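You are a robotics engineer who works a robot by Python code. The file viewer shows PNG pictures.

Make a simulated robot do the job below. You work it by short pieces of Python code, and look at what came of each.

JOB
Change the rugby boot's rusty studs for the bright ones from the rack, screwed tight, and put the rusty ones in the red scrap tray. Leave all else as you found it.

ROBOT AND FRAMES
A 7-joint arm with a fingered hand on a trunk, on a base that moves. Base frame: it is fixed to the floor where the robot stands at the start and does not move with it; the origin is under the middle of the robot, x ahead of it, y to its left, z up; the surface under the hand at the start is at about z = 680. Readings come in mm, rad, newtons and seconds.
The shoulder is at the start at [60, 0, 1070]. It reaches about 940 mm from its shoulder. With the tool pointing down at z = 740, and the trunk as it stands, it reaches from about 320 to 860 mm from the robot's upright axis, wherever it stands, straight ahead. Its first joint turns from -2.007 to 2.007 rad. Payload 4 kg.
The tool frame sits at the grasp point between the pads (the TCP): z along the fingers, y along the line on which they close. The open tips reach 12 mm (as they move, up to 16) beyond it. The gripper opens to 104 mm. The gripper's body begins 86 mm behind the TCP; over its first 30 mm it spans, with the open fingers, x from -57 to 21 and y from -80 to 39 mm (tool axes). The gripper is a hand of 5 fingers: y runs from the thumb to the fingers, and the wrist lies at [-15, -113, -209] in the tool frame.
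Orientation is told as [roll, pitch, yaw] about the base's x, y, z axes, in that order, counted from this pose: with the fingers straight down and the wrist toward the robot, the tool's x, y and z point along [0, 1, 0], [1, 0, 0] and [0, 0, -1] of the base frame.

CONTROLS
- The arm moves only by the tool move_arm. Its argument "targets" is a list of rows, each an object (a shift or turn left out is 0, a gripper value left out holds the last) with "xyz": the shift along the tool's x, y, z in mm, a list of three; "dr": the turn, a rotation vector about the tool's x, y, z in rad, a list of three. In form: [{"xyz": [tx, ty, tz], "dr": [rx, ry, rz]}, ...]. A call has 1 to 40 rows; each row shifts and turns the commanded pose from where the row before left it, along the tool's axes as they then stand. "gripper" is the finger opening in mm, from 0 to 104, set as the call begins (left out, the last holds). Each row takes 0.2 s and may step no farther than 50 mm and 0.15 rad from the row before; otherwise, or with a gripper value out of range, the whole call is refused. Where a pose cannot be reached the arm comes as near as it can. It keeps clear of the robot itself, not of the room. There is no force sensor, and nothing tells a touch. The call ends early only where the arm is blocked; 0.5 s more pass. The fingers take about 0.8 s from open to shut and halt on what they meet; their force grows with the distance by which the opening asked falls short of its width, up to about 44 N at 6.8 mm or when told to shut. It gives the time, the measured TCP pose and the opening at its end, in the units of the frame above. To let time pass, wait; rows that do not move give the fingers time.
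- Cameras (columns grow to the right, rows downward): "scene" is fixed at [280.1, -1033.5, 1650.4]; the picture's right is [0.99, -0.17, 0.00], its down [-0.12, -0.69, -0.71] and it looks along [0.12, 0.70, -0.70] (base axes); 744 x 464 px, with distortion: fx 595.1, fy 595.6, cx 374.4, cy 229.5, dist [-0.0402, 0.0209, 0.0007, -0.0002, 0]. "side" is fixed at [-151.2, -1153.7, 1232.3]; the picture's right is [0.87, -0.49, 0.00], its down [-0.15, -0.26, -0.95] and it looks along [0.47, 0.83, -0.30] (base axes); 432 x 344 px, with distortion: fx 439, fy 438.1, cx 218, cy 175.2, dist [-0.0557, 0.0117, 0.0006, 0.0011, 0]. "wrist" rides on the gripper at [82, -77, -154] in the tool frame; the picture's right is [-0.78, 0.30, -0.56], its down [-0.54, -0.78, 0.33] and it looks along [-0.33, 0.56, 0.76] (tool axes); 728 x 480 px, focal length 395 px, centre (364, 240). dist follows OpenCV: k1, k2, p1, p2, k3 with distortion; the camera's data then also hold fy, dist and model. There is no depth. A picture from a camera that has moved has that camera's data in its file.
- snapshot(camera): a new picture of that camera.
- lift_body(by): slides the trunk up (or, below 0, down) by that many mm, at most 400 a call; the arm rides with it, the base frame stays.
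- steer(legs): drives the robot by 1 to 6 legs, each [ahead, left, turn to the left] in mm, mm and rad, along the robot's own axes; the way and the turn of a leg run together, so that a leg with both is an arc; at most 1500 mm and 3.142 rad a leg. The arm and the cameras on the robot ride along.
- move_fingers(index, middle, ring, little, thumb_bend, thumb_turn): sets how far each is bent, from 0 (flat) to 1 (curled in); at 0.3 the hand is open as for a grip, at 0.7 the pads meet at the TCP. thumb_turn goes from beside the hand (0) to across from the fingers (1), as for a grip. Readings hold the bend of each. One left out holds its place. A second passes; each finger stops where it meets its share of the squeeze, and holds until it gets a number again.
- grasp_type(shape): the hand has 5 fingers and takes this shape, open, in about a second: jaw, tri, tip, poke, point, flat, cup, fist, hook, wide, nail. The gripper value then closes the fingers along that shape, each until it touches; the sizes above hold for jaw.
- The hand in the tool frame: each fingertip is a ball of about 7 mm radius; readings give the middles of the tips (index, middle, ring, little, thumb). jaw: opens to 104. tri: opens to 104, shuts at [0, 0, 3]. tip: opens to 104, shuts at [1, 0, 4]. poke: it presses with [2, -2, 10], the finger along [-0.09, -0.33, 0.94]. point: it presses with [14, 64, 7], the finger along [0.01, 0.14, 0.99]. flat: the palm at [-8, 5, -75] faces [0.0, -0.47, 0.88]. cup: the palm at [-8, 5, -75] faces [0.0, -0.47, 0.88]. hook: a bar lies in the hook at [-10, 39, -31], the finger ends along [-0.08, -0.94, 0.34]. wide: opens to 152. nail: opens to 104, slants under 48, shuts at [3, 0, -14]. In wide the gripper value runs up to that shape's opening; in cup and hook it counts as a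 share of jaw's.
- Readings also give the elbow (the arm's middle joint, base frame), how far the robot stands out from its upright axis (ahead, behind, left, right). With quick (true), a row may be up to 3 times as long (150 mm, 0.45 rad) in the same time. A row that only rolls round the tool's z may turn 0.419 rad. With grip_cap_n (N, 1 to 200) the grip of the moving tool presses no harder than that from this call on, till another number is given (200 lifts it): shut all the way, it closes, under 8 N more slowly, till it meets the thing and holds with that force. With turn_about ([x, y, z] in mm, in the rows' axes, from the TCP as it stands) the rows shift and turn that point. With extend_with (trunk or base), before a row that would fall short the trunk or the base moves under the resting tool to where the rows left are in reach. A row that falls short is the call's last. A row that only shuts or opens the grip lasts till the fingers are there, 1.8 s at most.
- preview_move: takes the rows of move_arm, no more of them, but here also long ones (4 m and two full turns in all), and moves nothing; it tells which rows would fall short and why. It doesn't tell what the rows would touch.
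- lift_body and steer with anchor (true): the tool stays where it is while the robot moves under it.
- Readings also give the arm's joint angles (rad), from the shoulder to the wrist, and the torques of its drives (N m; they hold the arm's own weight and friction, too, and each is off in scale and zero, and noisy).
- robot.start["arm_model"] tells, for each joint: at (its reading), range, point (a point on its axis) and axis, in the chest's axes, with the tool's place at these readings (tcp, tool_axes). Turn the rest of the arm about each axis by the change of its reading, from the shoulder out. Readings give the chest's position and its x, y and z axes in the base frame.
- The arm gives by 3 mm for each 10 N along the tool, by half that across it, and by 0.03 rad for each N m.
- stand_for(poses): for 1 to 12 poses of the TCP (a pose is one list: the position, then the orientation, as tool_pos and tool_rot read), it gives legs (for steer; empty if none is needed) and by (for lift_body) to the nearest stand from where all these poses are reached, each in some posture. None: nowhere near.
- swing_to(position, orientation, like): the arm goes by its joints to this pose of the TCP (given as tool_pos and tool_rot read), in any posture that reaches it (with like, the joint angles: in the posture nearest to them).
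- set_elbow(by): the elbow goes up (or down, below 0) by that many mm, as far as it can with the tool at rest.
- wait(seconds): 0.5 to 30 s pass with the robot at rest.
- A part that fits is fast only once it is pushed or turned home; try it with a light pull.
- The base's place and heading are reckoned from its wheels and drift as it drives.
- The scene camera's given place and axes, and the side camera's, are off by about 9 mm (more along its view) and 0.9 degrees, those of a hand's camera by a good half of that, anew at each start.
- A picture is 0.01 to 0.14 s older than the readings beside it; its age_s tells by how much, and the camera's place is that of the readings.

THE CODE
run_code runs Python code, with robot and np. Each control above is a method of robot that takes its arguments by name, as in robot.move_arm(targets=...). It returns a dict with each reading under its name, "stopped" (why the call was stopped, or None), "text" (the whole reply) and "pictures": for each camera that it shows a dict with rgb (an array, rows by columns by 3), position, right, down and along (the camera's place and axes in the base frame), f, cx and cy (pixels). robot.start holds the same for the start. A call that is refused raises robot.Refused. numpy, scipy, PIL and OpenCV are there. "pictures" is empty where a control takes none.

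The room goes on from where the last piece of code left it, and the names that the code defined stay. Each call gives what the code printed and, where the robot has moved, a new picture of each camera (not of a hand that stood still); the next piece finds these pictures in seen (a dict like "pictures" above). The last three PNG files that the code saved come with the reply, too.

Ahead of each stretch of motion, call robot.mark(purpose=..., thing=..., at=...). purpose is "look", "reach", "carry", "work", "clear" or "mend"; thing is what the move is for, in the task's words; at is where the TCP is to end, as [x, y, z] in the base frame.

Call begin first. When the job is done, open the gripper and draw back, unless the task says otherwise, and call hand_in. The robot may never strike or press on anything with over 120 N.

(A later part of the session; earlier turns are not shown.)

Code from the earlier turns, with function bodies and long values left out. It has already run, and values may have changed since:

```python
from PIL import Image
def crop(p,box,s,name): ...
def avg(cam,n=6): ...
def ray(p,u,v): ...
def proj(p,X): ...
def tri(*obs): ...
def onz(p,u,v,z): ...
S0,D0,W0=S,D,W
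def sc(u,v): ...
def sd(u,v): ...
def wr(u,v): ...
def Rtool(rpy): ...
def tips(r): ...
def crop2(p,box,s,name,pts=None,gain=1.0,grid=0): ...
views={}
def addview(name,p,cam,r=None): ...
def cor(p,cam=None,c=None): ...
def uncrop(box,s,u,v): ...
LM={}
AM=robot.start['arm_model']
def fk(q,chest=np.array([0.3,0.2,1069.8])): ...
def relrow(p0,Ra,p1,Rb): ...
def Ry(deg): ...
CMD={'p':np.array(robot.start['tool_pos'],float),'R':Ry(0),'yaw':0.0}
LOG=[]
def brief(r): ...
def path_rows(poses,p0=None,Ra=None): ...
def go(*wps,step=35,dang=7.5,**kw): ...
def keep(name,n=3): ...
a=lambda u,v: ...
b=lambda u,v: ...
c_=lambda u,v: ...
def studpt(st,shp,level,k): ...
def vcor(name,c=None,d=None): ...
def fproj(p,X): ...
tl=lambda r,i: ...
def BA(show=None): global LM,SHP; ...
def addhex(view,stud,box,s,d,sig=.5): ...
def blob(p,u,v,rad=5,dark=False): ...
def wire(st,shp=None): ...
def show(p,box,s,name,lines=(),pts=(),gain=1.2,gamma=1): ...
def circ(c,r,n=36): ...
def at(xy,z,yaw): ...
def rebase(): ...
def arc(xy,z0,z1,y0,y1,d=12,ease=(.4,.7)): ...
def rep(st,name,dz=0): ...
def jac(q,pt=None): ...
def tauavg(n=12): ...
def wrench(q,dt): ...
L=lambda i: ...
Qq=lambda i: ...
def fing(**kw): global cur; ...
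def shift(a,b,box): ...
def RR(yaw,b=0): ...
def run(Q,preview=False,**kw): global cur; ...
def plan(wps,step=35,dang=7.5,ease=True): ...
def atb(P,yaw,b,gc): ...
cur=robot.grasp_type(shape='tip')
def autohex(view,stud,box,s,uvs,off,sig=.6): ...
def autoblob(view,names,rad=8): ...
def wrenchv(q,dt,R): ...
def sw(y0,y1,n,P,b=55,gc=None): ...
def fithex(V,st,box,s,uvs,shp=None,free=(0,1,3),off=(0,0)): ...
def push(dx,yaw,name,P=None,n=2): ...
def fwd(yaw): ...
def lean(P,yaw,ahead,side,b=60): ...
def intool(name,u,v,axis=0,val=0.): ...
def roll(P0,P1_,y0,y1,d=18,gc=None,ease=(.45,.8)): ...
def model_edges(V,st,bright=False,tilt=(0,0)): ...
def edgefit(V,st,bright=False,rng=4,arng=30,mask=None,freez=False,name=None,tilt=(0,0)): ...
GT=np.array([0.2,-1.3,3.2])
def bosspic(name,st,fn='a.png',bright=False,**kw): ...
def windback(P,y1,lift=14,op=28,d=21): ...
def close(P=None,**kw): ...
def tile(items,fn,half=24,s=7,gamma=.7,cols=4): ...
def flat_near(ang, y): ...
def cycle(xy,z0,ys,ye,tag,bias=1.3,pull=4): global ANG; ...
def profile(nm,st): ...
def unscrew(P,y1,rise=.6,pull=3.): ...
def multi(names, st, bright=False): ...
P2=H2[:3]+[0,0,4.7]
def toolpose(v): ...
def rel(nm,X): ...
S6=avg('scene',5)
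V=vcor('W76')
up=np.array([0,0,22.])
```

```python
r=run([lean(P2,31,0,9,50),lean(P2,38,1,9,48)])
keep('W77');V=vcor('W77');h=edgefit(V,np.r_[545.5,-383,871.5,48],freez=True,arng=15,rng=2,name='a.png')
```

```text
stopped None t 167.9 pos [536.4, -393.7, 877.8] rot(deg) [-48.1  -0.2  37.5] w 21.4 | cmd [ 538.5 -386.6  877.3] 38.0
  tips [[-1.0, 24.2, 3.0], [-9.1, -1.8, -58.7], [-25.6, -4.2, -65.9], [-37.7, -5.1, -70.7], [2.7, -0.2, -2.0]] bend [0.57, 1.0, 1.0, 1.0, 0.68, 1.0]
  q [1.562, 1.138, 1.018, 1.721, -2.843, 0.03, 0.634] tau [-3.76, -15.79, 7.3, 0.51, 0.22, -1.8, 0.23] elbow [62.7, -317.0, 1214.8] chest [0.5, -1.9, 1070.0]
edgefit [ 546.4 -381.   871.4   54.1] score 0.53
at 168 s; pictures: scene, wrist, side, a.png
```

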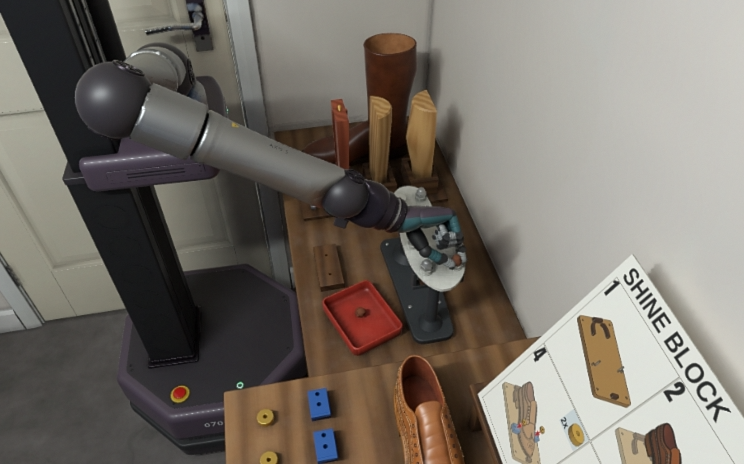

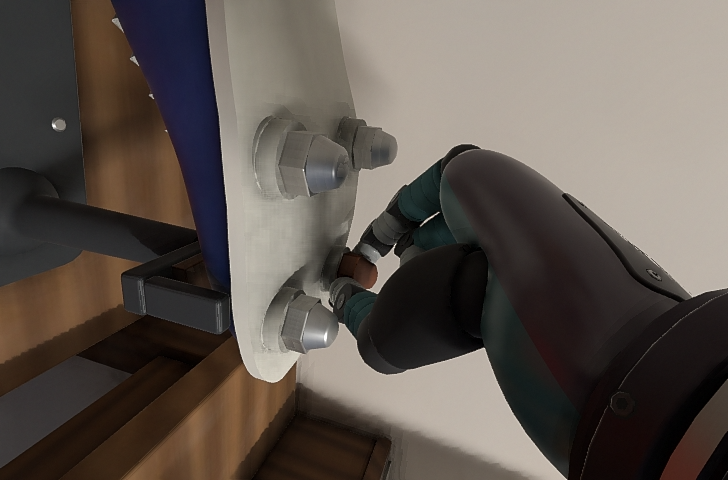

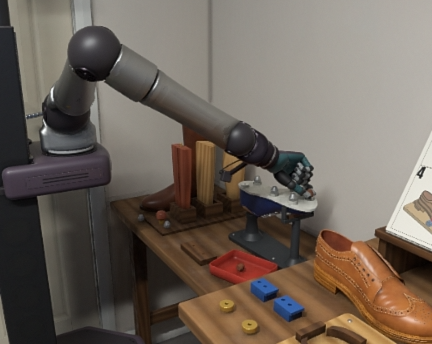

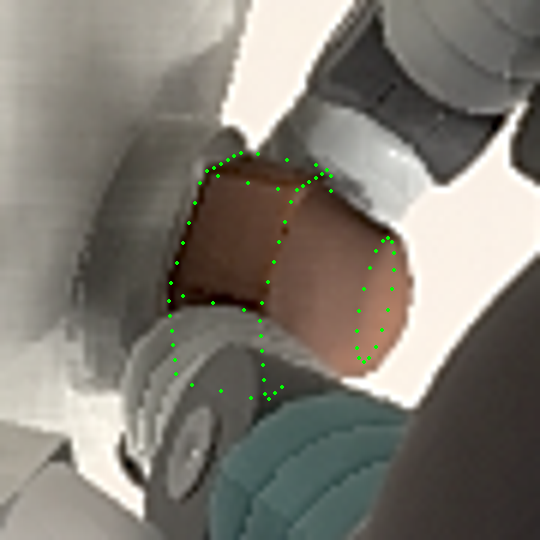

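```python
robot.mark(purpose='work',thing='wind back for the next turn of the toe stud',at=[545,-384,885])
P2=np.array([545.6,-382.6,875.9]);up=np.array([0,0,20.])
Q=[lean(P2,38,2,2,48),atb(P2+[0,0,9],36,46,GT)]
c0=dict(CMD);CMD.update(p=np.array(Q[-1][:3]),yaw=36,b=46)
Q+=list(plan([atb(P2+up,28,36,GT),atb(P2+up,0,0,GT)],step=12,dang=8));CMD.update(c0)
Q+=roll(P2+up,P2+up,0,-92,18,ease=(.6,))+[atb(P2+[0,0,9],-96,0,GT)]
r=run(Q,gripper=28)
keep('W78');V=vcor('W78');h=edgefit(V,np.r_[P2[:2],871.3,53],name='a.png');print(toolpose(views['W78'])[0])
```

```text
stopped None t 173.3 pos [544.1, -385.0, 888.9] rot(deg) [  0.1  -0.3 -95.9] w 29.9 | cmd [ 545.3 -383.9  888.1] -96.0
  tips [[0.3, 21.5, 3.7], [-8.5, -4.7, -48.4], [-24.9, -7.2, -55.2], [-36.1, -8.5, -62.5], [0.2, -21.4, 2.7]] bend [0.59, 0.93, 0.95, 0.96, 0.59, 1.0]
  q [0.677, 0.871, 0.272, 1.332, -1.047, 0.96, 1.789] tau [-0.68, -20.2, 0.55, -6.31, -0.72, 0.06, -0.03] elbow [270.5, -166.7, 1293.2] chest [1.9, -1.2, 1069.9]
edgefit [ 544.6 -382.6  871.3   55.1] score 0.66
[ 543.76887789 -383.63358909  887.88186978]
at 173 s; pictures: scene, wrist, side, a.png
```

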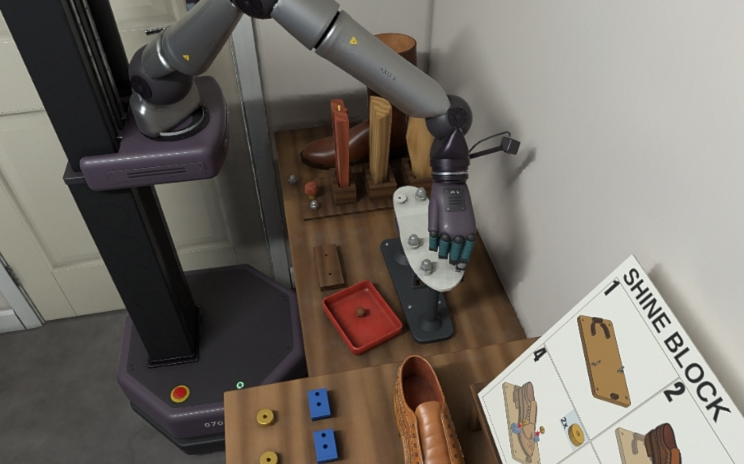

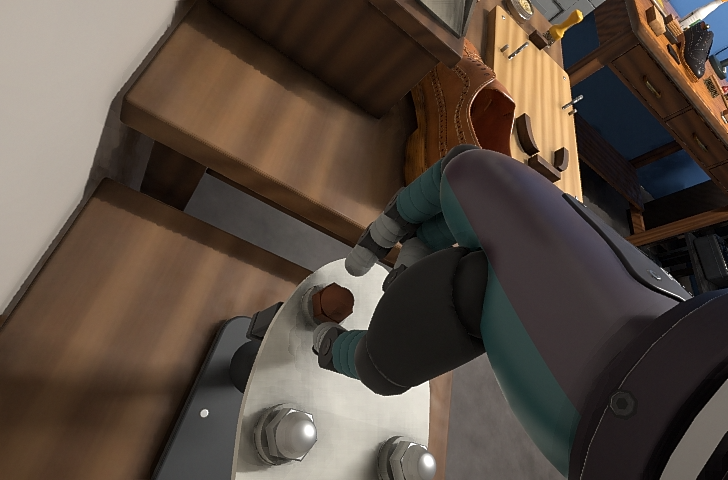

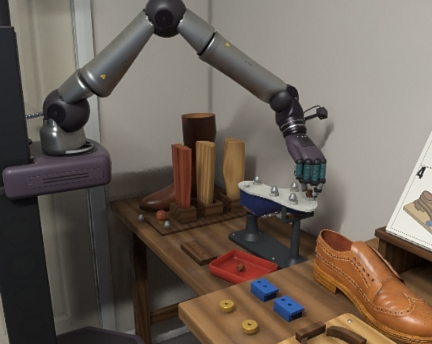

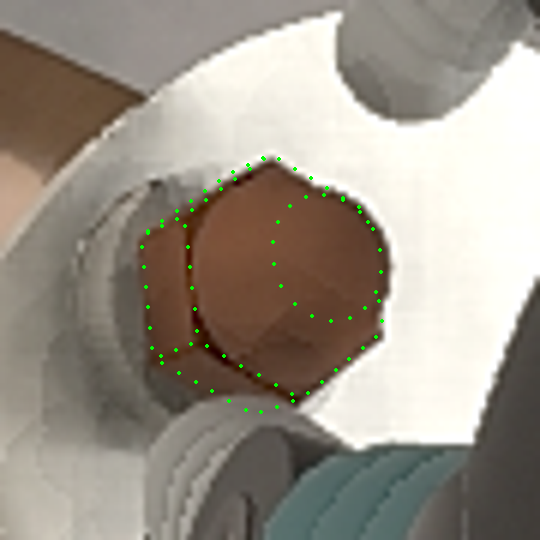

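```python
print('wall',onz(V,105,178,680),onz(V,2,318,680))
XY2=(545.0,-382.9);Z2=871.3;ANG=55.;A0=5.
P2=np.array([*XY2,Z2+4.7+.5])
robot.mark(purpose='work',thing='unscrew the rusty stud at the toe',at=[545,-383,880])
r=run([atb(P2+[0,0,3],-95,0,GT),atb(P2,-95,0,GT)])
r=close(grip_cap_n=30)
r=run(roll(P2,P2,-95,-55,12))
keep('W79');h=edgefit(vcor('W79'),np.r_[XY2,Z2,80],name='a.png');print(rel('W79',h))
```

```text
wall [ 694.3 -481.   680. ] [ 694.  -351.1  680. ]
stopped None t 174.7 pos [545.3, -386.8, 879.4] rot(deg) [ -0.1  -0.1 -94.9] w 30.0 | cmd [ 544.7 -384.2  879.7] -95.0
  tips [[0.3, 21.5, 3.7], [-8.5, -4.7, -48.4], [-24.9, -7.2, -55.2], [-36.1, -8.5, -62.5], [0.2, -21.4, 2.7]] bend [0.59, 0.93, 0.95, 0.96, 0.59, 1.0]
  q [0.677, 0.883, 0.265, 1.337, -1.059, 0.934, 1.789] tau [-0.99, -21.12, 0.99, -6.03, -0.47, 0.17, 0.01] elbow [272.1, -173.2, 1290.6] chest [1.9, -1.2, 1070.0]
stopped None t 176.4 pos [543.4, -384.7, 880.2] rot(deg) [ -0.1  -0.1 -94.9] w 15.4 | cmd [ 544.7 -384.2  879.7] -95.0
  tips [[1.0, 11.3, 3.2], [-7.3, -4.3, -51.7], [-24.6, -5.9, -58.9], [-35.7, -7.0, -65.3], [-0.4, -17.6, 2.7]] bend [0.66, 0.96, 0.98, 0.99, 0.63, 1.0]
  q [0.677, 0.881, 0.265, 1.339, -1.059, 0.935, 1.789] tau [-0.72, -19.78, 1.16, -6.15, -0.36, 0.08, -0.07] elbow [272.0, -169.5, 1289.2] chest [1.7, -1.1, 1070.0]
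stopped None t 178.0 pos [545.3, -384.9, 881.8] rot(deg) [ -0.3  -0.2 -54.9] w 10.5 | cmd [ 545.6 -384.1  879.7] -55.0
  tips [[0.6, 11.7, 4.1], [-8.3, -3.4, -55.7], [-25.5, -6.2, -61.9], [-36.3, -6.4, -68.7], [-0.9, -15.0, 4.1]] bend [0.67, 0.98, 1.0, 1.0, 0.64, 1.0]
  q [0.897, 0.801, 0.386, 1.531, -1.206, 0.456, 1.265] tau [-0.53, -18.23, 2.02, -4.36, -0.02, -0.11, -0.07] elbow [215.1, -194.7, 1314.1] chest [1.7, -1.5, 1069.8]
edgefit [ 545.9 -382.1  871.3   98.6] score 0.57
[ 1.1 -1.8  7.9]
at 178 s; pictures: scene, wrist, side, a.png
```

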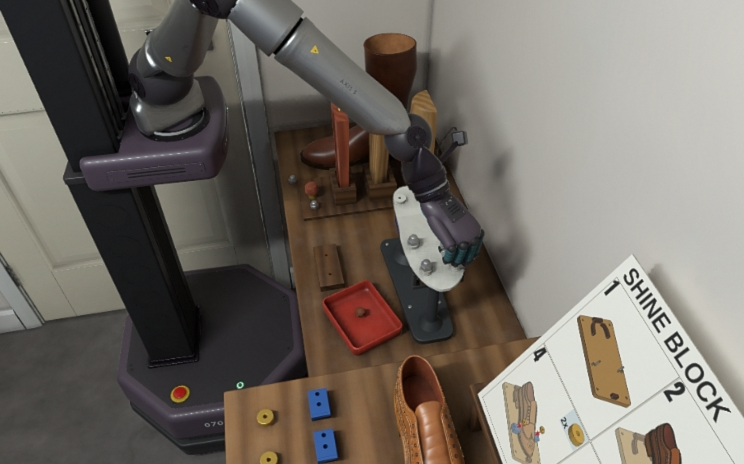

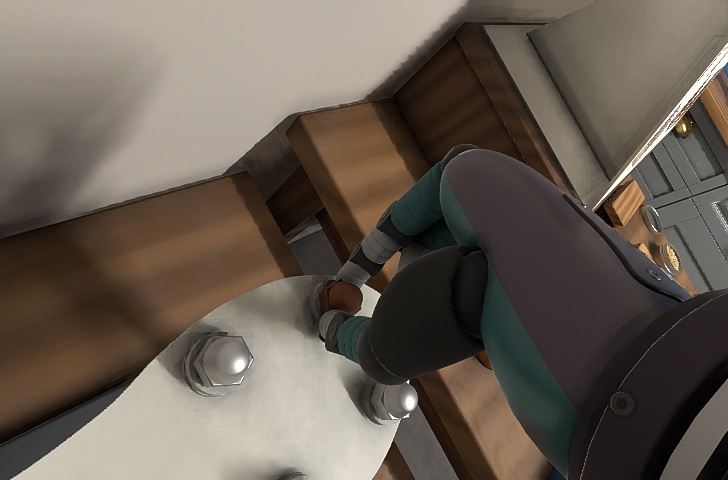

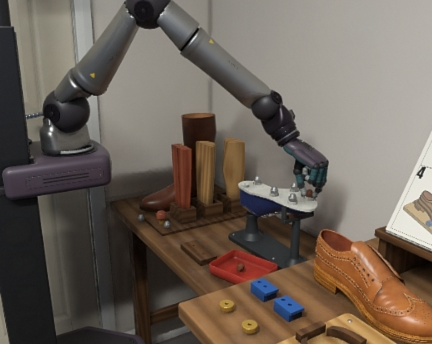

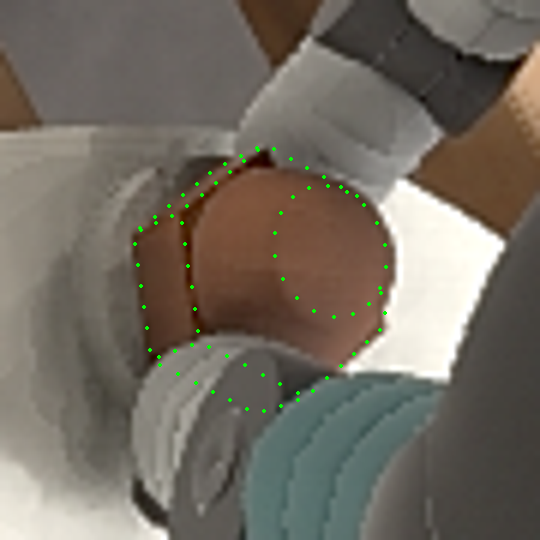

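```python
print('poster',tri((vcor('S'),632,255),(vcor('W73'),679,228)),tri((vcor('S'),478,395),(vcor('W79'),585,212)))
rr=run([atb(P2,y,0,GT) for y in (-30,0,30,60,70,80,84,88,92,96,100)],preview=True)
```

```text
poster (array([ 655. , -643.3, 1154.1]), [0.4, 0.4]) (array([ 504.6, -647.7,  889.8]), [0.1, 0.1])
would fall short: row 9, 10, 11 (row 9: joint 4, 6 at its end (1 is at the shoulder); short by 1.0 mm and 0.052 rad; no clear posture reaches the last pose from here; it does with the base 100.0 mm ahead and 0.0 to the left; it does with the tool turned by [-0.524, -0.087, 0.0] rad about the base axes; with extend_with the robot looks for a place from which the rows are in reach)
fingertips at the last pose, as now bent (base frame): [[541.0, -372.0, 876.0], [553.0, -384.0, 935.0], [570.0, -383.0, 942.0], [581.0, -382.0, 948.0], [548.0, -397.0, 877.0]]
at 178 s; pictures: scene, wrist, side
```

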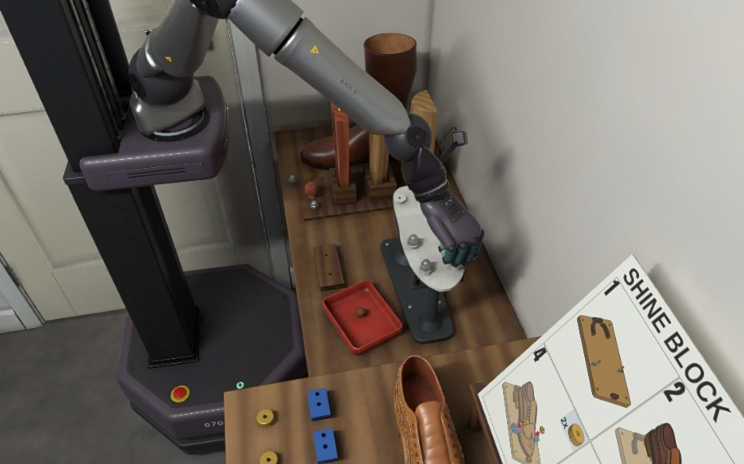

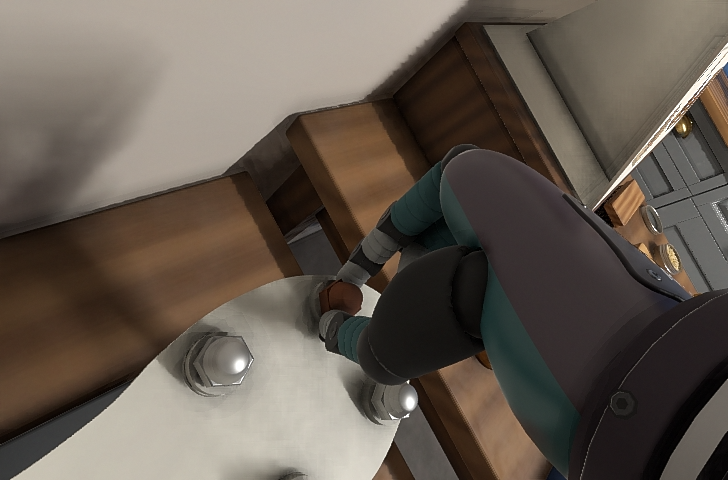

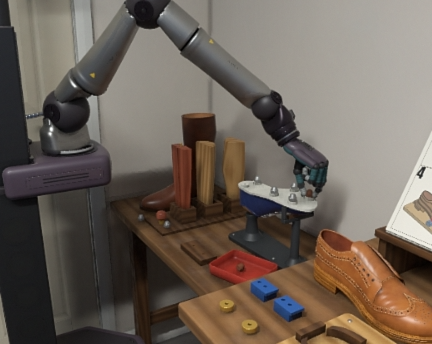

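```python
import io,contextlib
def quiet(f,*a,**k):
    with contextlib.redirect_stdout(io.StringIO()): return f(*a,**k)
def short(tag): print(tag,'t',cur['clock'],'stop',cur['stopped'],'w',cur['gripper_width'],'err',(np.array(cur['tool_pos'])-CMD['p']).round(1),'tips',cur['fingertips'][0],cur['fingertips'][4],'elbow',cur['elbow'])
def flatback(P,y1,op=30,d=21):
    y0=CMD['yaw'];return run([(*CMD['p'],y0)]+roll(P,P,y0,y1,d),gripper=op)
def zfix(nm,g=.5):
    e=(toolpose(views[nm])[0][2]+cur['tool_pos'][2])/2-CMD['p'][2];CMD['p'][2]+=g*e;return e
NV=[100]
def half(xy,z0,ys,ye,pull=0,bright=False,sgn=1,lift=0):
    global ANG
    zr=z0+0.8*(ANG-A0)/360;P=np.array([*xy,zr+4.7]);y0=flat_near(ANG,ys)
    quiet(windback,P,y0,lift) if lift else quiet(flatback,P,y0)
    NV[0]+=1;nm='W%d'%NV[0];keep(nm,2);h=quiet(edgefit,vcor(nm),[*xy,zr,ANG],bright,name='b.png');rl=rel(nm,h);e=zfix(nm)
    print('regrip',nm,'yaw',round(y0),'hex',h.round(1),'in tool',rl,'z err',round(e,1))
    if abs(h[3]-ANG)>13 or abs(rl[0]-GT[0])>3.5 or abs(rl[1]-GT[1])>4.5 or cur['stopped']: print('CHECK');return False
    quiet(close);short(' closed');zg=cur['tool_pos'][2]
    if not 7<cur['gripper_width']<19: print('CHECK width');return False
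    quiet(unscrew,P,ye,0.8*(ye-y0)/360,pull);short(' turned')
    NV[0]+=1;nm='W%d'%NV[0];keep(nm,2);h=quiet(edgefit,vcor(nm),[*xy,zr+0.8*(ye-y0)/360,h[3]+ye-y0],bright,name='a.png');ANG=h[3]
    print(' ->',nm,'ANG',round(ANG),'turns',round((ANG-A0)/360,2),'in tool',rel(nm,h),'hand rose',round(cur['tool_pos'][2]-zg,1))
    return cur['stopped'] is None and 6<cur['gripper_width']<20
quiet(run,roll(P2,P2+[0,0,.3],-55,80,15));short('turned');ANG=98.6+135
keep('W80');h=edgefit(vcor('W80'),np.r_[XY2,Z2+.5,ANG]);ANG=h[3]
for i in range(3):
    if not half(XY2,Z2,-92,80): break
```

```text
turned t 180.9 stop None w 8.9 err [0.9 0.1 0.4] tips [0.6, 11.7, 4.1] [0.8, -14.5, 2.5] elbow [256.8, -288.5, 1089.2]
edgefit [ 543.7 -383.1  871.8  228.1] score 0.55
regrip W101 yaw -102 hex [ 543.7 -382.3  871.8  227.6] in tool [-1.1 -0.9  7.4] z err 0.1
 closed t 186.0 stop None w 13.5 err [-0.1 -0.1  1.2] tips [1.3, 12.9, 4.0] [0.4, -16.3, 3.6] elbow [296.5, -137.5, 1283.7]
 turned t 189.4 stop None w 9.9 err [-0.  -2.6  1.1] tips [0.9, 11.1, 2.1] [1.1, -13.0, 3.3] elbow [253.6, -287.6, 1090.6]
 -> W102 ANG 406 turns 1.12 in tool [0.6 0.5 7.4] hand rose 0.2
regrip W103 yaw -104 hex [ 543.7 -384.1  872.2  407.9] in tool [-1.  -2.2  7.2] z err -0.3
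 closed t 195.5 stop None w 13.6 err [ 1.  -2.3  0.3] tips [2.0, 11.1, 2.7] [-0.6, -18.0, 3.7] elbow [302.1, -118.8, 1280.4]
 turned t 199.0 stop None w 9.9 err [ 1.1 -1.6  0.8] tips [2.0, 11.1, 2.7] [1.8, -13.5, 2.9] elbow [257.6, -287.6, 1090.9]
 -> W104 ANG 585 turns 1.61 in tool [ 1.4 -0.4  9.7] hand rose 1.1
regrip W105 yaw -105 hex [ 544.3 -382.8  872.6  587.2] in tool [ 0.3 -2.2  5.6] z err -1.2
 closed t 204.1 stop None w 13.1 err [-0.1  0.   0.5] tips [0.7, 12.2, 3.5] [0.2, -15.4, 3.6] elbow [302.8, -123.0, 1280.6]
 turned t 207.6 stop None w 10.1 err [ 0.7 -1.5  1.2] tips [1.9, 11.1, 4.2] [2.9, -13.9, 3.1] elbow [258.2, -285.6, 1087.5]
 -> W106 ANG 764 turns 2.11 in tool [1.7 0.4 9.4] hand rose 1.7
at 208 s; pictures: scene, wrist, side, b.png, a.png
```

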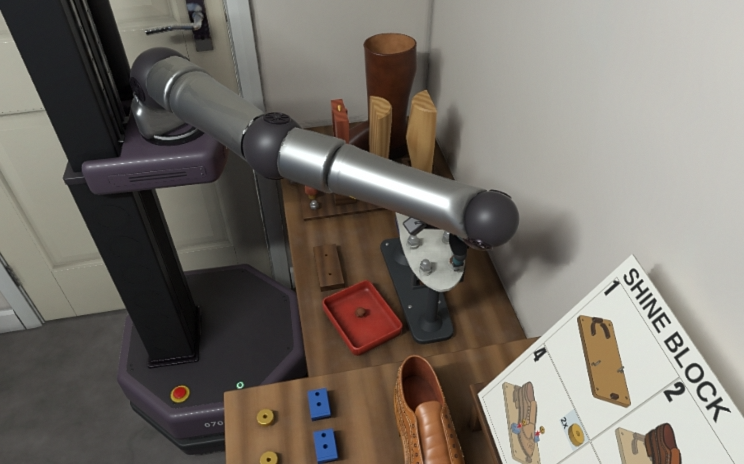

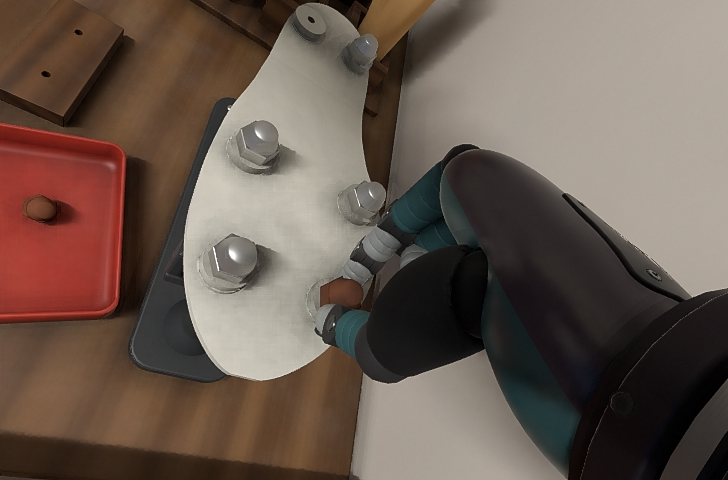

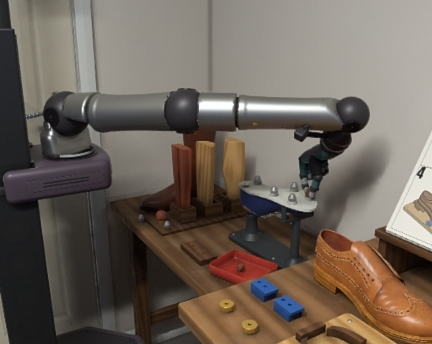

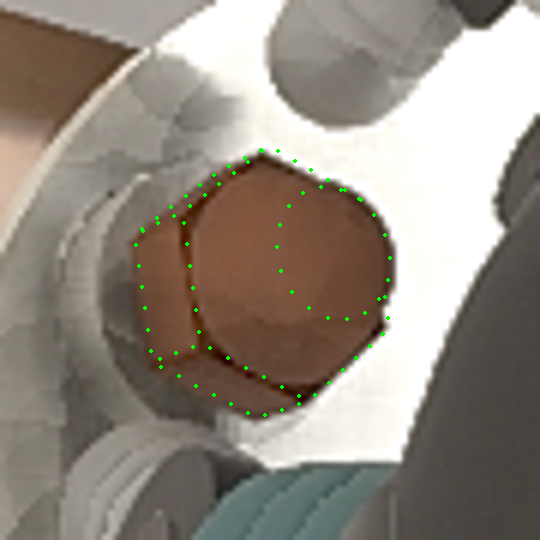

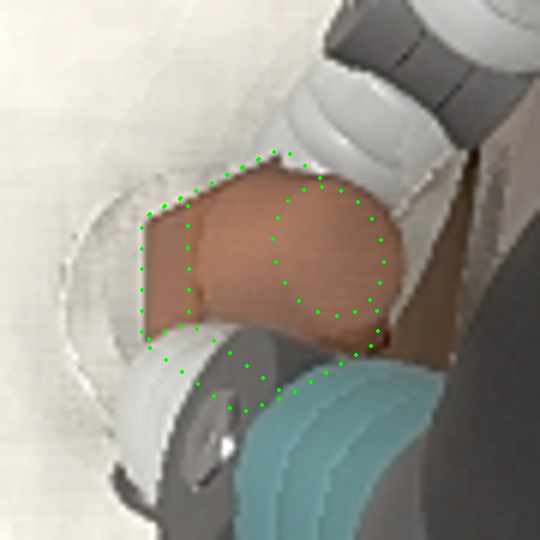

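```python
_fn=flat_near
def flat_near(ang,y): return max(_fn(ang,y),-104) if CMD['p'][1]<-300 else _fn(ang,y)
for i in range(4):
    if not half(XY2,Z2,-92,82,pull=3.5 if i==3 else 0): break
print(cur['joint torques']);h=bosspic('W120',[*XY2,Z2+3.3,ANG],'c.png',arng=6)
```

```text
regrip W107 yaw -104 hex [ 543.4 -382.3  873.   765.5] in tool [-0.7 -1.9  6.6] z err -0.9
 closed t 212.7 stop None w 12.7 err [-1.  -0.9  0.1] tips [0.6, 10.7, 4.2] [0.2, -16.4, 2.3] elbow [298.1, -127.9, 1280.9]
 turned t 216.2 stop None w 9.4 err [ 0.5 -1.8  0.7] tips [1.5, 12.2, 4.4] [1.2, -13.5, 2.4] elbow [269.5, -280.6, 1089.5]
 -> W108 ANG 945 turns 2.61 in tool [ 2.1 -0.4  7.1] hand rose 1.4
regrip W109 yaw -104 hex [ 544.  -383.   873.4  945.7] in tool [-0.8 -1.8  8. ] z err 0.6
 closed t 221.6 stop None w 9.7 err [-1.2 -0.5 -0.2] tips [0.4, 11.1, 4.4] [0.0, -14.9, 3.0] elbow [300.6, -130.6, 1281.8]
 turned t 225.1 stop None w 10.0 err [-0.2 -1.6  0.8] tips [0.5, 12.9, 4.0] [2.7, -13.0, 2.1] elbow [268.7, -280.8, 1088.4]
 -> W110 ANG 1126 turns 3.11 in tool [1.8 0.1 7.1] hand rose 1.1
regrip W111 yaw -104 hex [ 543.5 -382.7  873.8 1123.3] in tool [-0.8 -2.5  7.2] z err -1.2
 closed t 231.7 stop None w 11.9 err [-0.4 -0.8 -0.4] tips [1.3, 10.5, 2.7] [0.4, -17.6, 2.2] elbow [295.2, -137.2, 1278.0]
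 turned t 235.1 stop None w 10.3 err [ 1.6 -1.4 -0.5] tips [0.8, 11.6, 4.3] [1.5, -14.3, 1.7] elbow [269.9, -277.9, 1086.9]
 -> W112 ANG 1307 turns 3.62 in tool [ 1.6 -1.2  7.4] hand rose 0.9
regrip W113 yaw -103 hex [ 543.5 -385.   874.2 1305.7] in tool [-0.6 -1.4  6.8] z err -1.5
 closed t 240.6 stop None w 11.4 err [-0.  -1.3 -1.4] tips [0.5, 10.2, 2.8] [0.5, -15.9, 2.4] elbow [290.4, -138.2, 1281.9]
 turned t 245.0 stop None w 11.3 err [-0.2 -2.7 -0.5] tips [0.5, 10.2, 2.8] [0.9, -15.5, 1.7] elbow [264.0, -283.9, 1092.0]
 -> W114 ANG 1488 turns 4.12 in tool [-0.7  0.4 10.7] hand rose 5.5
[-0.43, -25.52, 2.68, -1.94, 0.77, 0.25, 0.06]
edgefit [ 546.8 -383.4  874.6 1487.9] score 0.57
at 245 s; pictures: scene, wrist, side, b.png, a.png, c.png
```

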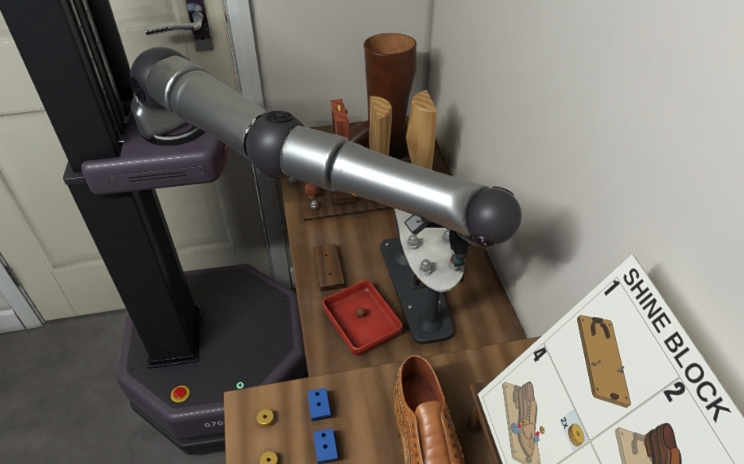

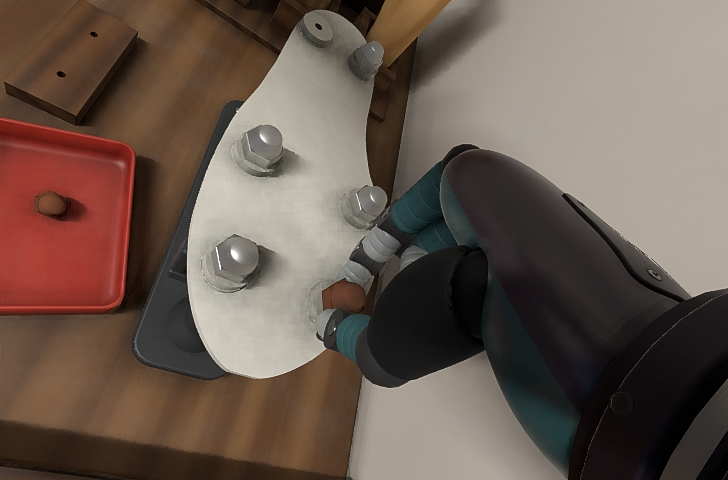

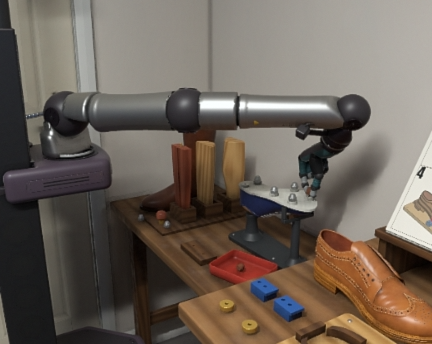

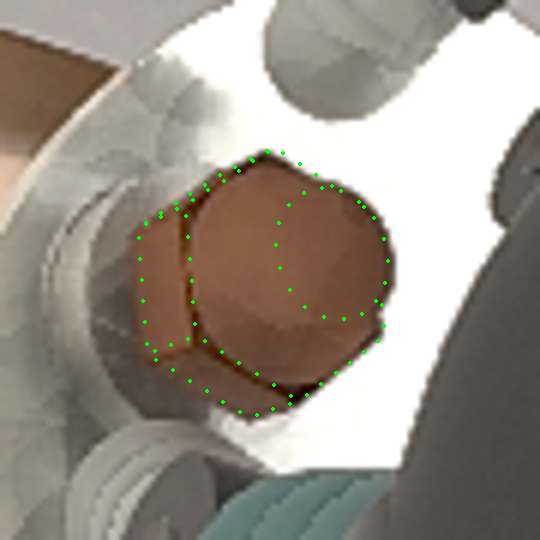

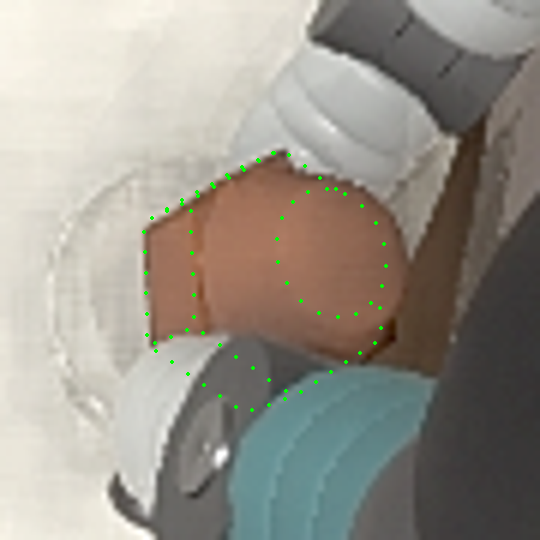

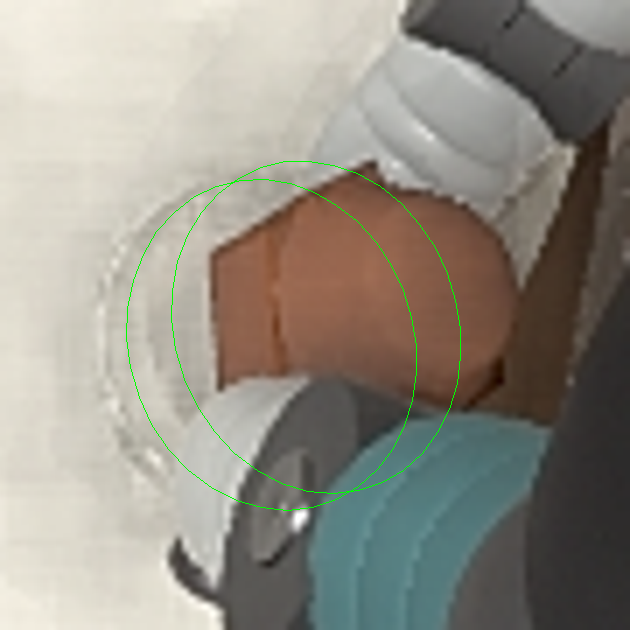

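```python
Dn=avg('side',6);Sn=avg('scene',5)
print('side toe',shift(D0,Dn,(280,200,318,218)),'side heel',shift(D0,Dn,(238,190,270,215)),'stand',shift(D0,Dn,(226,228,290,255)))
print('scene toe',shift(S0,Sn,(415,272,450,295)))
rows=[profile(n,[*XY2,Z2+.8*(a-A0)/360,a]) for n,a in [('W80',228),('W102',406),('W106',764),('W110',1126),('W112',1307),('W114',1488)]]
im=np.concatenate(rows,0);im=(255*(im/255.)**2).astype(np.uint8)
for x in range(0,640,40): im[::8,x]=(0,255,0)
Image.fromarray(im).save('a.png')
for k in (-1,): print([ (l[1]['joint torques']) for l in LOG[-10::3]])
```

```text
side toe [0.05 0.2 ] side heel [0.78 0.38] stand [-0.07 -0.06]
scene toe [-0.24  0.2 ]
edgefit [ 543.7 -383.1  871.8  228. ] score 0.55
W80 px/mm 1.12
edgefit [ 545.4 -380.9  872.2  406.5] score 0.51
W102 px/mm 1.14
edgefit [ 544.9 -382.4  873.   764.3] score 0.54
W106 px/mm 1.12
edgefit [ 543.9 -383.2  873.8 1125.6] score 0.53
W110 px/mm 1.14
edgefit [ 546.8 -382.7  874.2 1307.7] score 0.58
W112 px/mm 1.14
edgefit [ 546.8 -383.4  874.6 1487.9] score 0.57
W114 px/mm 1.11
[[0.93, -24.75, 1.53, -3.23, -0.11, -0.31, -0.16], [0.6, -24.62, 1.4, -3.2, -0.07, -0.12, -0.13], [1.41, -26.74, 1.6, -3.92, -0.08, -0.56, -0.21], [-0.43, -25.52, 2.68, -1.94, 0.77, 0.25, 0.06]]
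at 245 s; pictures: a.png
```

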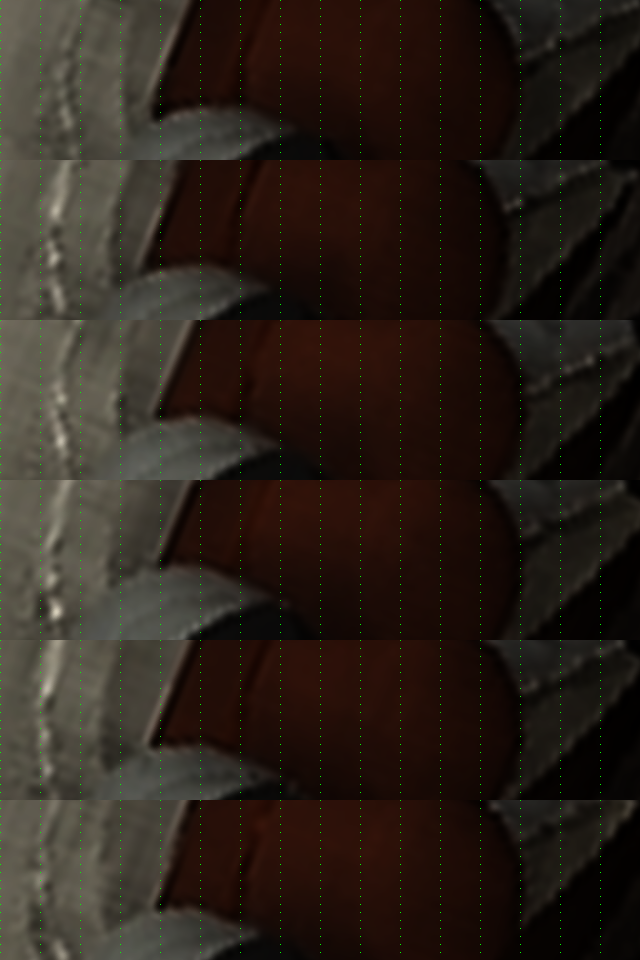

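```python
p=CMD['p'];r=run([(p[0],p[1],p[2]+1.5,82),(p[0],p[1],p[2]+3,82)])
h=bosspic('W121',[*XY2,Z2+4.5,ANG],'a.png',arng=6)
```

```text
stopped None t 246.0 pos [544.4, -384.5, 889.6] rot(deg) [-0.2  0.2 81.9] w 10.9 | cmd [ 545.4 -381.6  889. ] 82.0
  tips [[2.0, 9.6, 3.1], [-7.7, -2.2, -58.9], [-25.4, -5.2, -64.7], [-36.4, -5.7, -69.7], [-7.6, -13.2, 0.8]] bend [0.68, 1.0, 1.0, 1.0, 0.63, 1.0]
  q [0.942, 1.48, 1.339, 0.29, -0.74, 1.887, -1.99] tau [-0.49, -25.58, 2.7, -2.22, 0.84, 0.21, 0.05] elbow [265.8, -281.0, 1090.1] chest [1.0, -1.1, 1060.1]
edgefit [ 549.1 -382.1  875.8 1489.5] score 0.37
at 246 s; pictures: scene, wrist, side, a.png
```

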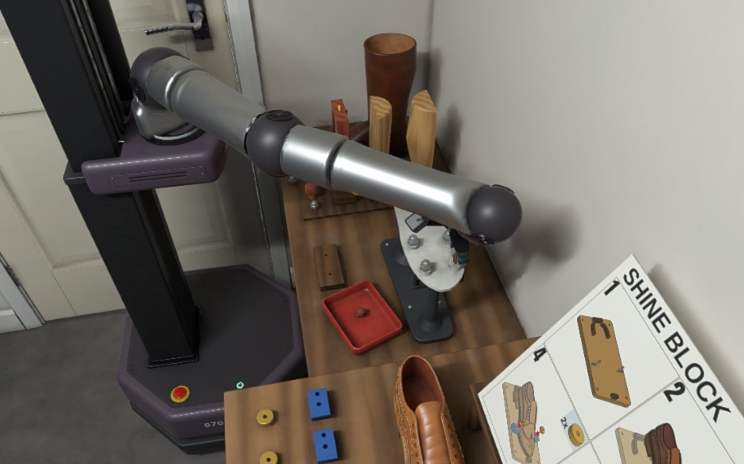

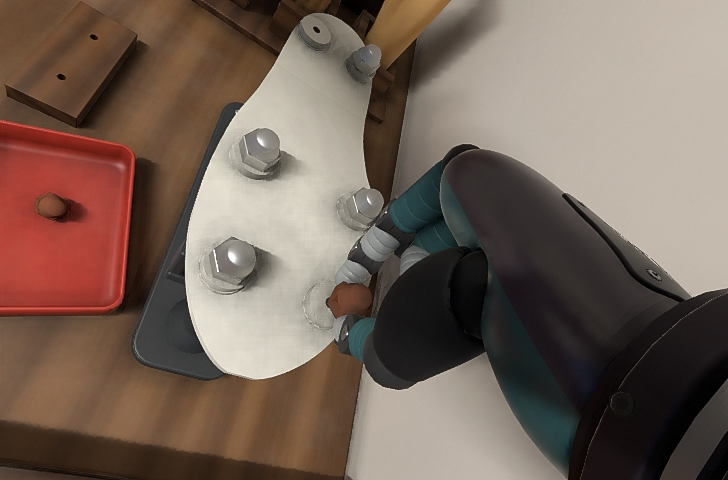

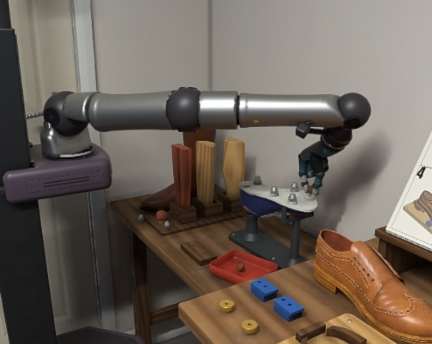

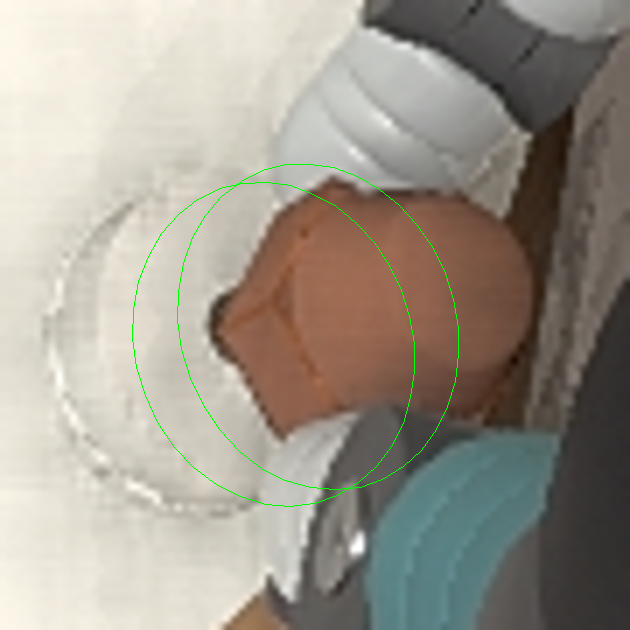

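```python
robot.mark(purpose='carry',thing='rusty stud to the red scrap tray',at=[392,-365,701])
p=CMD['p'];r=run([(p[0],p[1],p[2]+3,82),(p[0]-2,p[1]+1,p[2]+12,80),(p[0]-10,p[1]+3,p[2]+24,76)],grip_cap_n=10)
keep('W122');crop2(views['W122'],(290,240,410,360),5,'a.png',None,1.1)
```

```text
stopped None t 247.3 pos [535.4, -380.5, 913.9] rot(deg) [ 0.   0.2 76.2] w 14.3 | cmd [ 535.4 -378.6  913. ] 76.0
  tips [[1.0, 12.5, 4.0], [-7.7, -2.2, -58.9], [-25.4, -4.6, -66.3], [-36.7, -6.7, -71.3], [1.5, -15.4, 1.9]] bend [0.65, 1.0, 1.0, 1.0, 0.63, 1.0]
  q [1.072, 1.436, 1.422, 0.508, -0.754, 1.801, -1.81] tau [-0.07, -24.72, 4.39, -1.76, 0.87, 0.11, 0.04] elbow [226.1, -303.2, 1107.3] chest [0.8, -1.2, 1060.4]
at 247 s; pictures: scene, wrist, side, a.png
```

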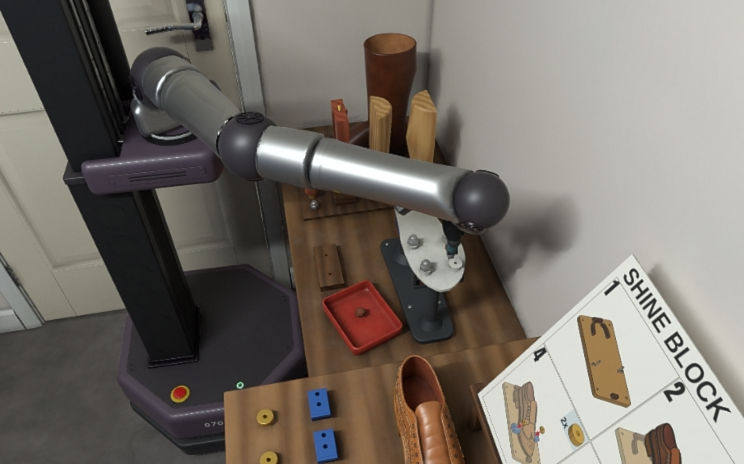

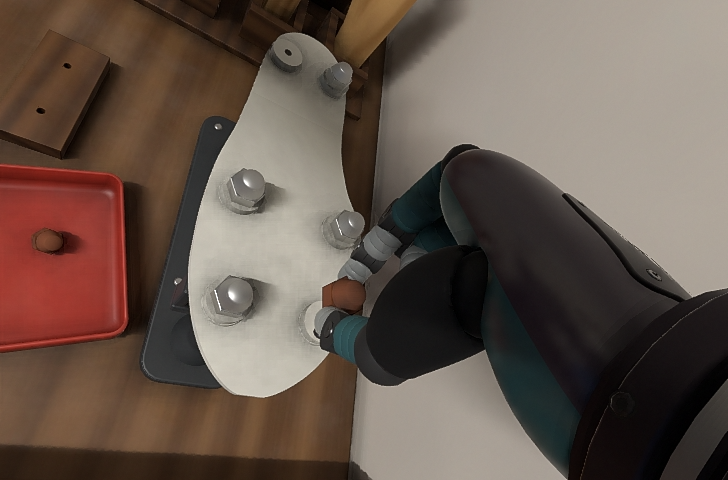

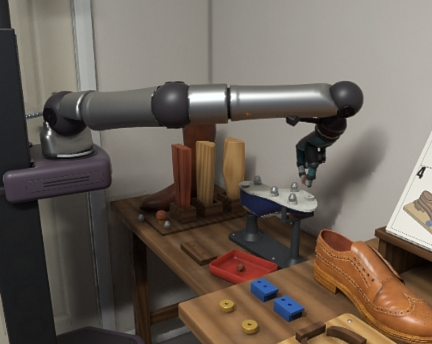

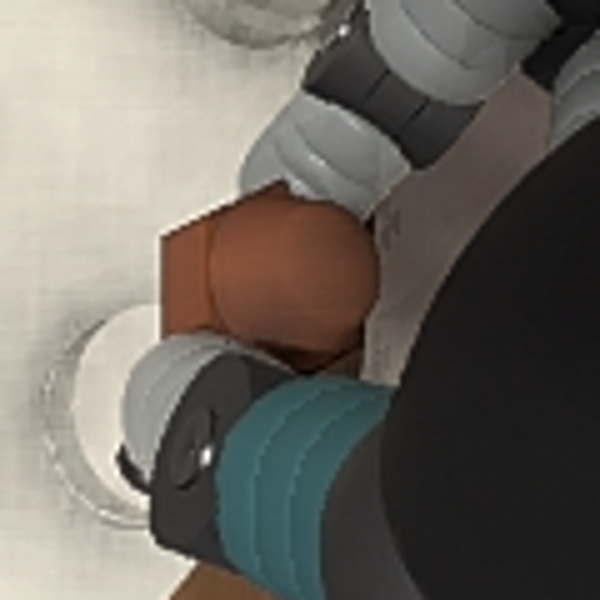

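```python
r=go((470,-372,920,62),(400,-362,895,42),(378,-358,830,30),(380,-360,745,25),(388,-364,712,25),(388,-364,700,25),step=32,dang=8)
keep('W123');crop2(views['W123'],(200,190,420,410),3,'a.png',None,1.3)
```

```text
stopped None t 251.0 pos [389.1, -366.0, 699.8] rot(deg) [ 0.  -0.2 25.2] w 13.3 | cmd [ 388. -364.  700.] 25.0
  tips [[0.8, 11.5, 4.2], [-8.0, -3.1, -58.5], [-25.4, -4.6, -66.3], [-36.7, -6.7, -71.3], [-0.1, -14.6, 1.9]] bend [0.65, 1.0, 1.0, 1.0, 0.63, 1.0]
  q [1.784, 1.609, 1.134, 1.497, -0.937, 0.723, -1.117] tau [-0.92, -17.95, 7.52, -0.62, 0.59, -0.33, 0.02] elbow [-12.5, -340.3, 1057.4] chest [1.2, -1.6, 1072.5]
at 251 s; pictures: scene, wrist, side, a.png
```

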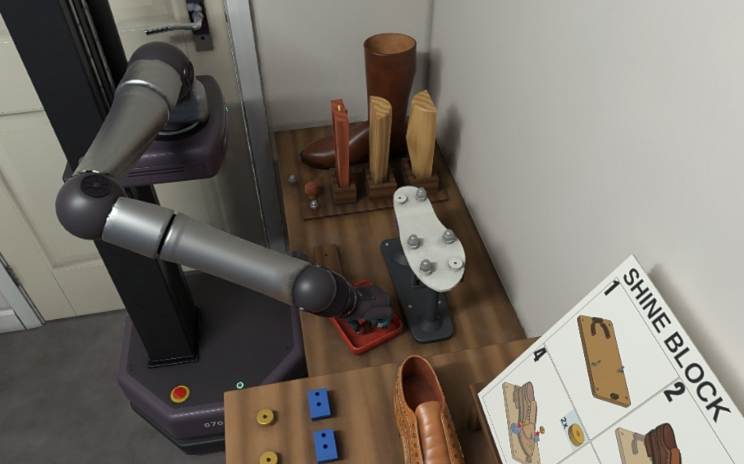

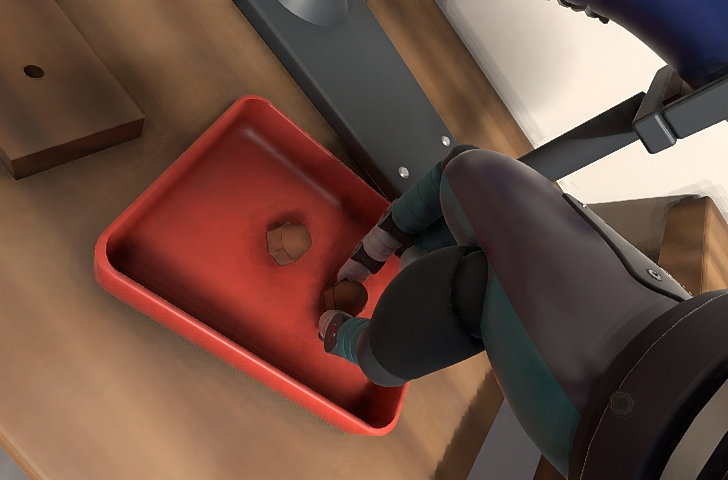

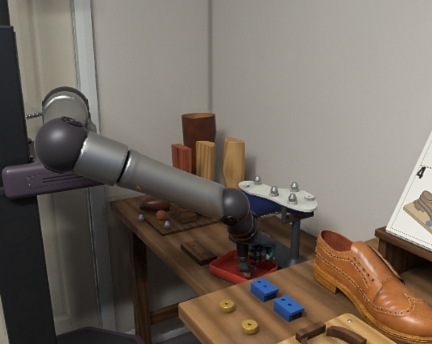

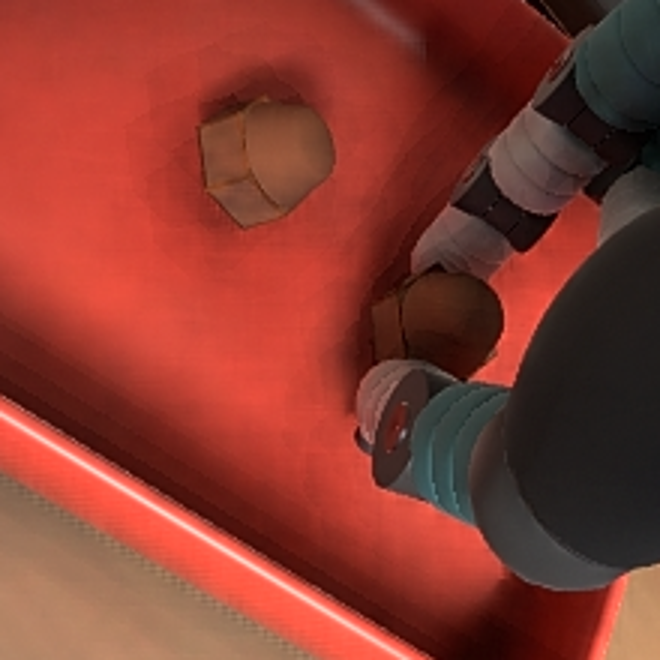

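```python
robot.mark(purpose='clear',thing='rusty stud in the red scrap tray',at=[382,-355,760])
r=run([(*CMD['p'],25)]*2+[(387,-363,712,25),(382,-355,742,22)],gripper=30)
keep('W124');crop2(views['W124'],(200,190,420,410),3,'a.png',None,1.3)
def multi2(names,st,bright=True):
    best=None
    O=[];an=[]
    for nm in names:
        V=vcor(nm);t=quiet(edgefit,V,st,bright,arng=30,freez=True,rng=4);O.append((V,*fproj(V,t[:3]+[0,0,5])));an.append(t[3])
    X,e=tri(*O);X=X-[0,0,5];print('->',X,e,np.round(an));return X,np.array(an)
XB,aB=multi2(['W21','W23','W35','W36','W37','W52'],np.r_[LM['bB']-[0,0,7],0])
XA,aA=multi2(['W35','W36','W37'],np.r_[LM['bA']-[0,0,7],0])
for X,ys in [(XB,(-45,-30,-15,0)),(XA,(-120,-90,-60))]:
    for y in ys:
        print(X,y);run(list(plan([(360,-200,800,10),atb(X+[0,0,90],y,0,GT),atb(X+[0,0,4.5],y,0,GT)],step=100,dang=30)),preview=True)
```

```text
stopped None t 253.0 pos [380.4, -356.7, 741.9] rot(deg) [ 0.2 -0.1 22.2] w 29.5 | cmd [ 382. -355.  742.] 22.0
  tips [[-0.2, 22.1, 3.9], [-9.6, -4.1, -46.7], [-25.2, -7.5, -55.7], [-35.8, -8.4, -61.7], [-0.2, -23.5, 3.9]] bend [0.57, 0.93, 0.95, 0.96, 0.58, 1.0]
  q [1.827, 1.497, 1.145, 1.616, -0.915, 0.684, -1.009] tau [-0.39, -17.93, 7.61, -0.56, 0.52, -0.41, 0.03] elbow [-27.3, -337.5, 1098.4] chest [1.1, -1.6, 1072.5]
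-> [322.1  -7.8 696.2] [0.2, 0.4, 0.4, 0.3, 0.4, 0.7] [-17. -18. -17. -14. -16. -16.]
-> [279.9 100.7 688.2] [0.3, 0.3, 0.1] [11. 13.  9.]
[322.1  -7.8 696.2] -45
every row is in reach
fingertips at the last pose, as now bent (base frame): [[338.0, -27.0, 700.0], [313.0, -15.0, 751.0], [300.0, -24.0, 760.0], [291.0, -31.0, 766.0], [306.0, 5.0, 700.0]]
[322.1  -7.8 696.2] -30
every row is in reach
fingertips at the last pose, as now bent (base frame): [[342.0, -22.0, 700.0], [315.0, -17.0, 751.0], [304.0, -29.0, 760.0], [298.0, -38.0, 766.0], [303.0, 1.0, 700.0]]
[322.1  -7.8 696.2] -15
every row is in reach
fingertips at the last pose, as now bent (base frame): [[344.0, -16.0, 699.0], [316.0, -18.0, 750.0], [309.0, -33.0, 759.0], [306.0, -43.0, 765.0], [300.0, -5.0, 700.0]]
[322.1  -7.8 696.2] 0
every row is in reach
fingertips at the last pose, as now bent (base frame): [[345.0, -10.0, 700.0], [319.0, -19.0, 751.0], [316.0, -35.0, 760.0], [315.0, -46.0, 766.0], [300.0, -10.0, 700.0]]
[279.9 100.7 688.2] -120
every row is in reach
fingertips at the last pose, as now bent (base frame): [[267.0, 78.0, 691.0], [272.0, 105.0, 742.0], [260.0, 116.0, 751.0], [251.0, 122.0, 757.0], [290.0, 117.0, 692.0]]
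[279.9 100.7 688.2] -90
every row is in reach
fingertips at the last pose, as now bent (base frame): [[279.0, 75.0, 691.0], [270.0, 101.0, 742.0], [254.0, 104.0, 751.0], [243.0, 105.0, 757.0], [279.0, 120.0, 692.0]]
[279.9 100.7 688.2] -60
would fall short: row 5 (row 5: joint 4 at its end (1 is at the shoulder); short by 94.0 mm and 0.367 rad; another posture of the arm reaches the last pose; with extend_with the robot looks for a place from which the rows are in reach)
fingertips at the last pose, as now bent (base frame): [[291.0, 78.0, 691.0], [270.0, 96.0, 742.0], [254.0, 91.0, 751.0], [244.0, 86.0, 757.0], [268.0, 117.0, 692.0]]
at 253 s; pictures: scene, wrist, side, a.png
```

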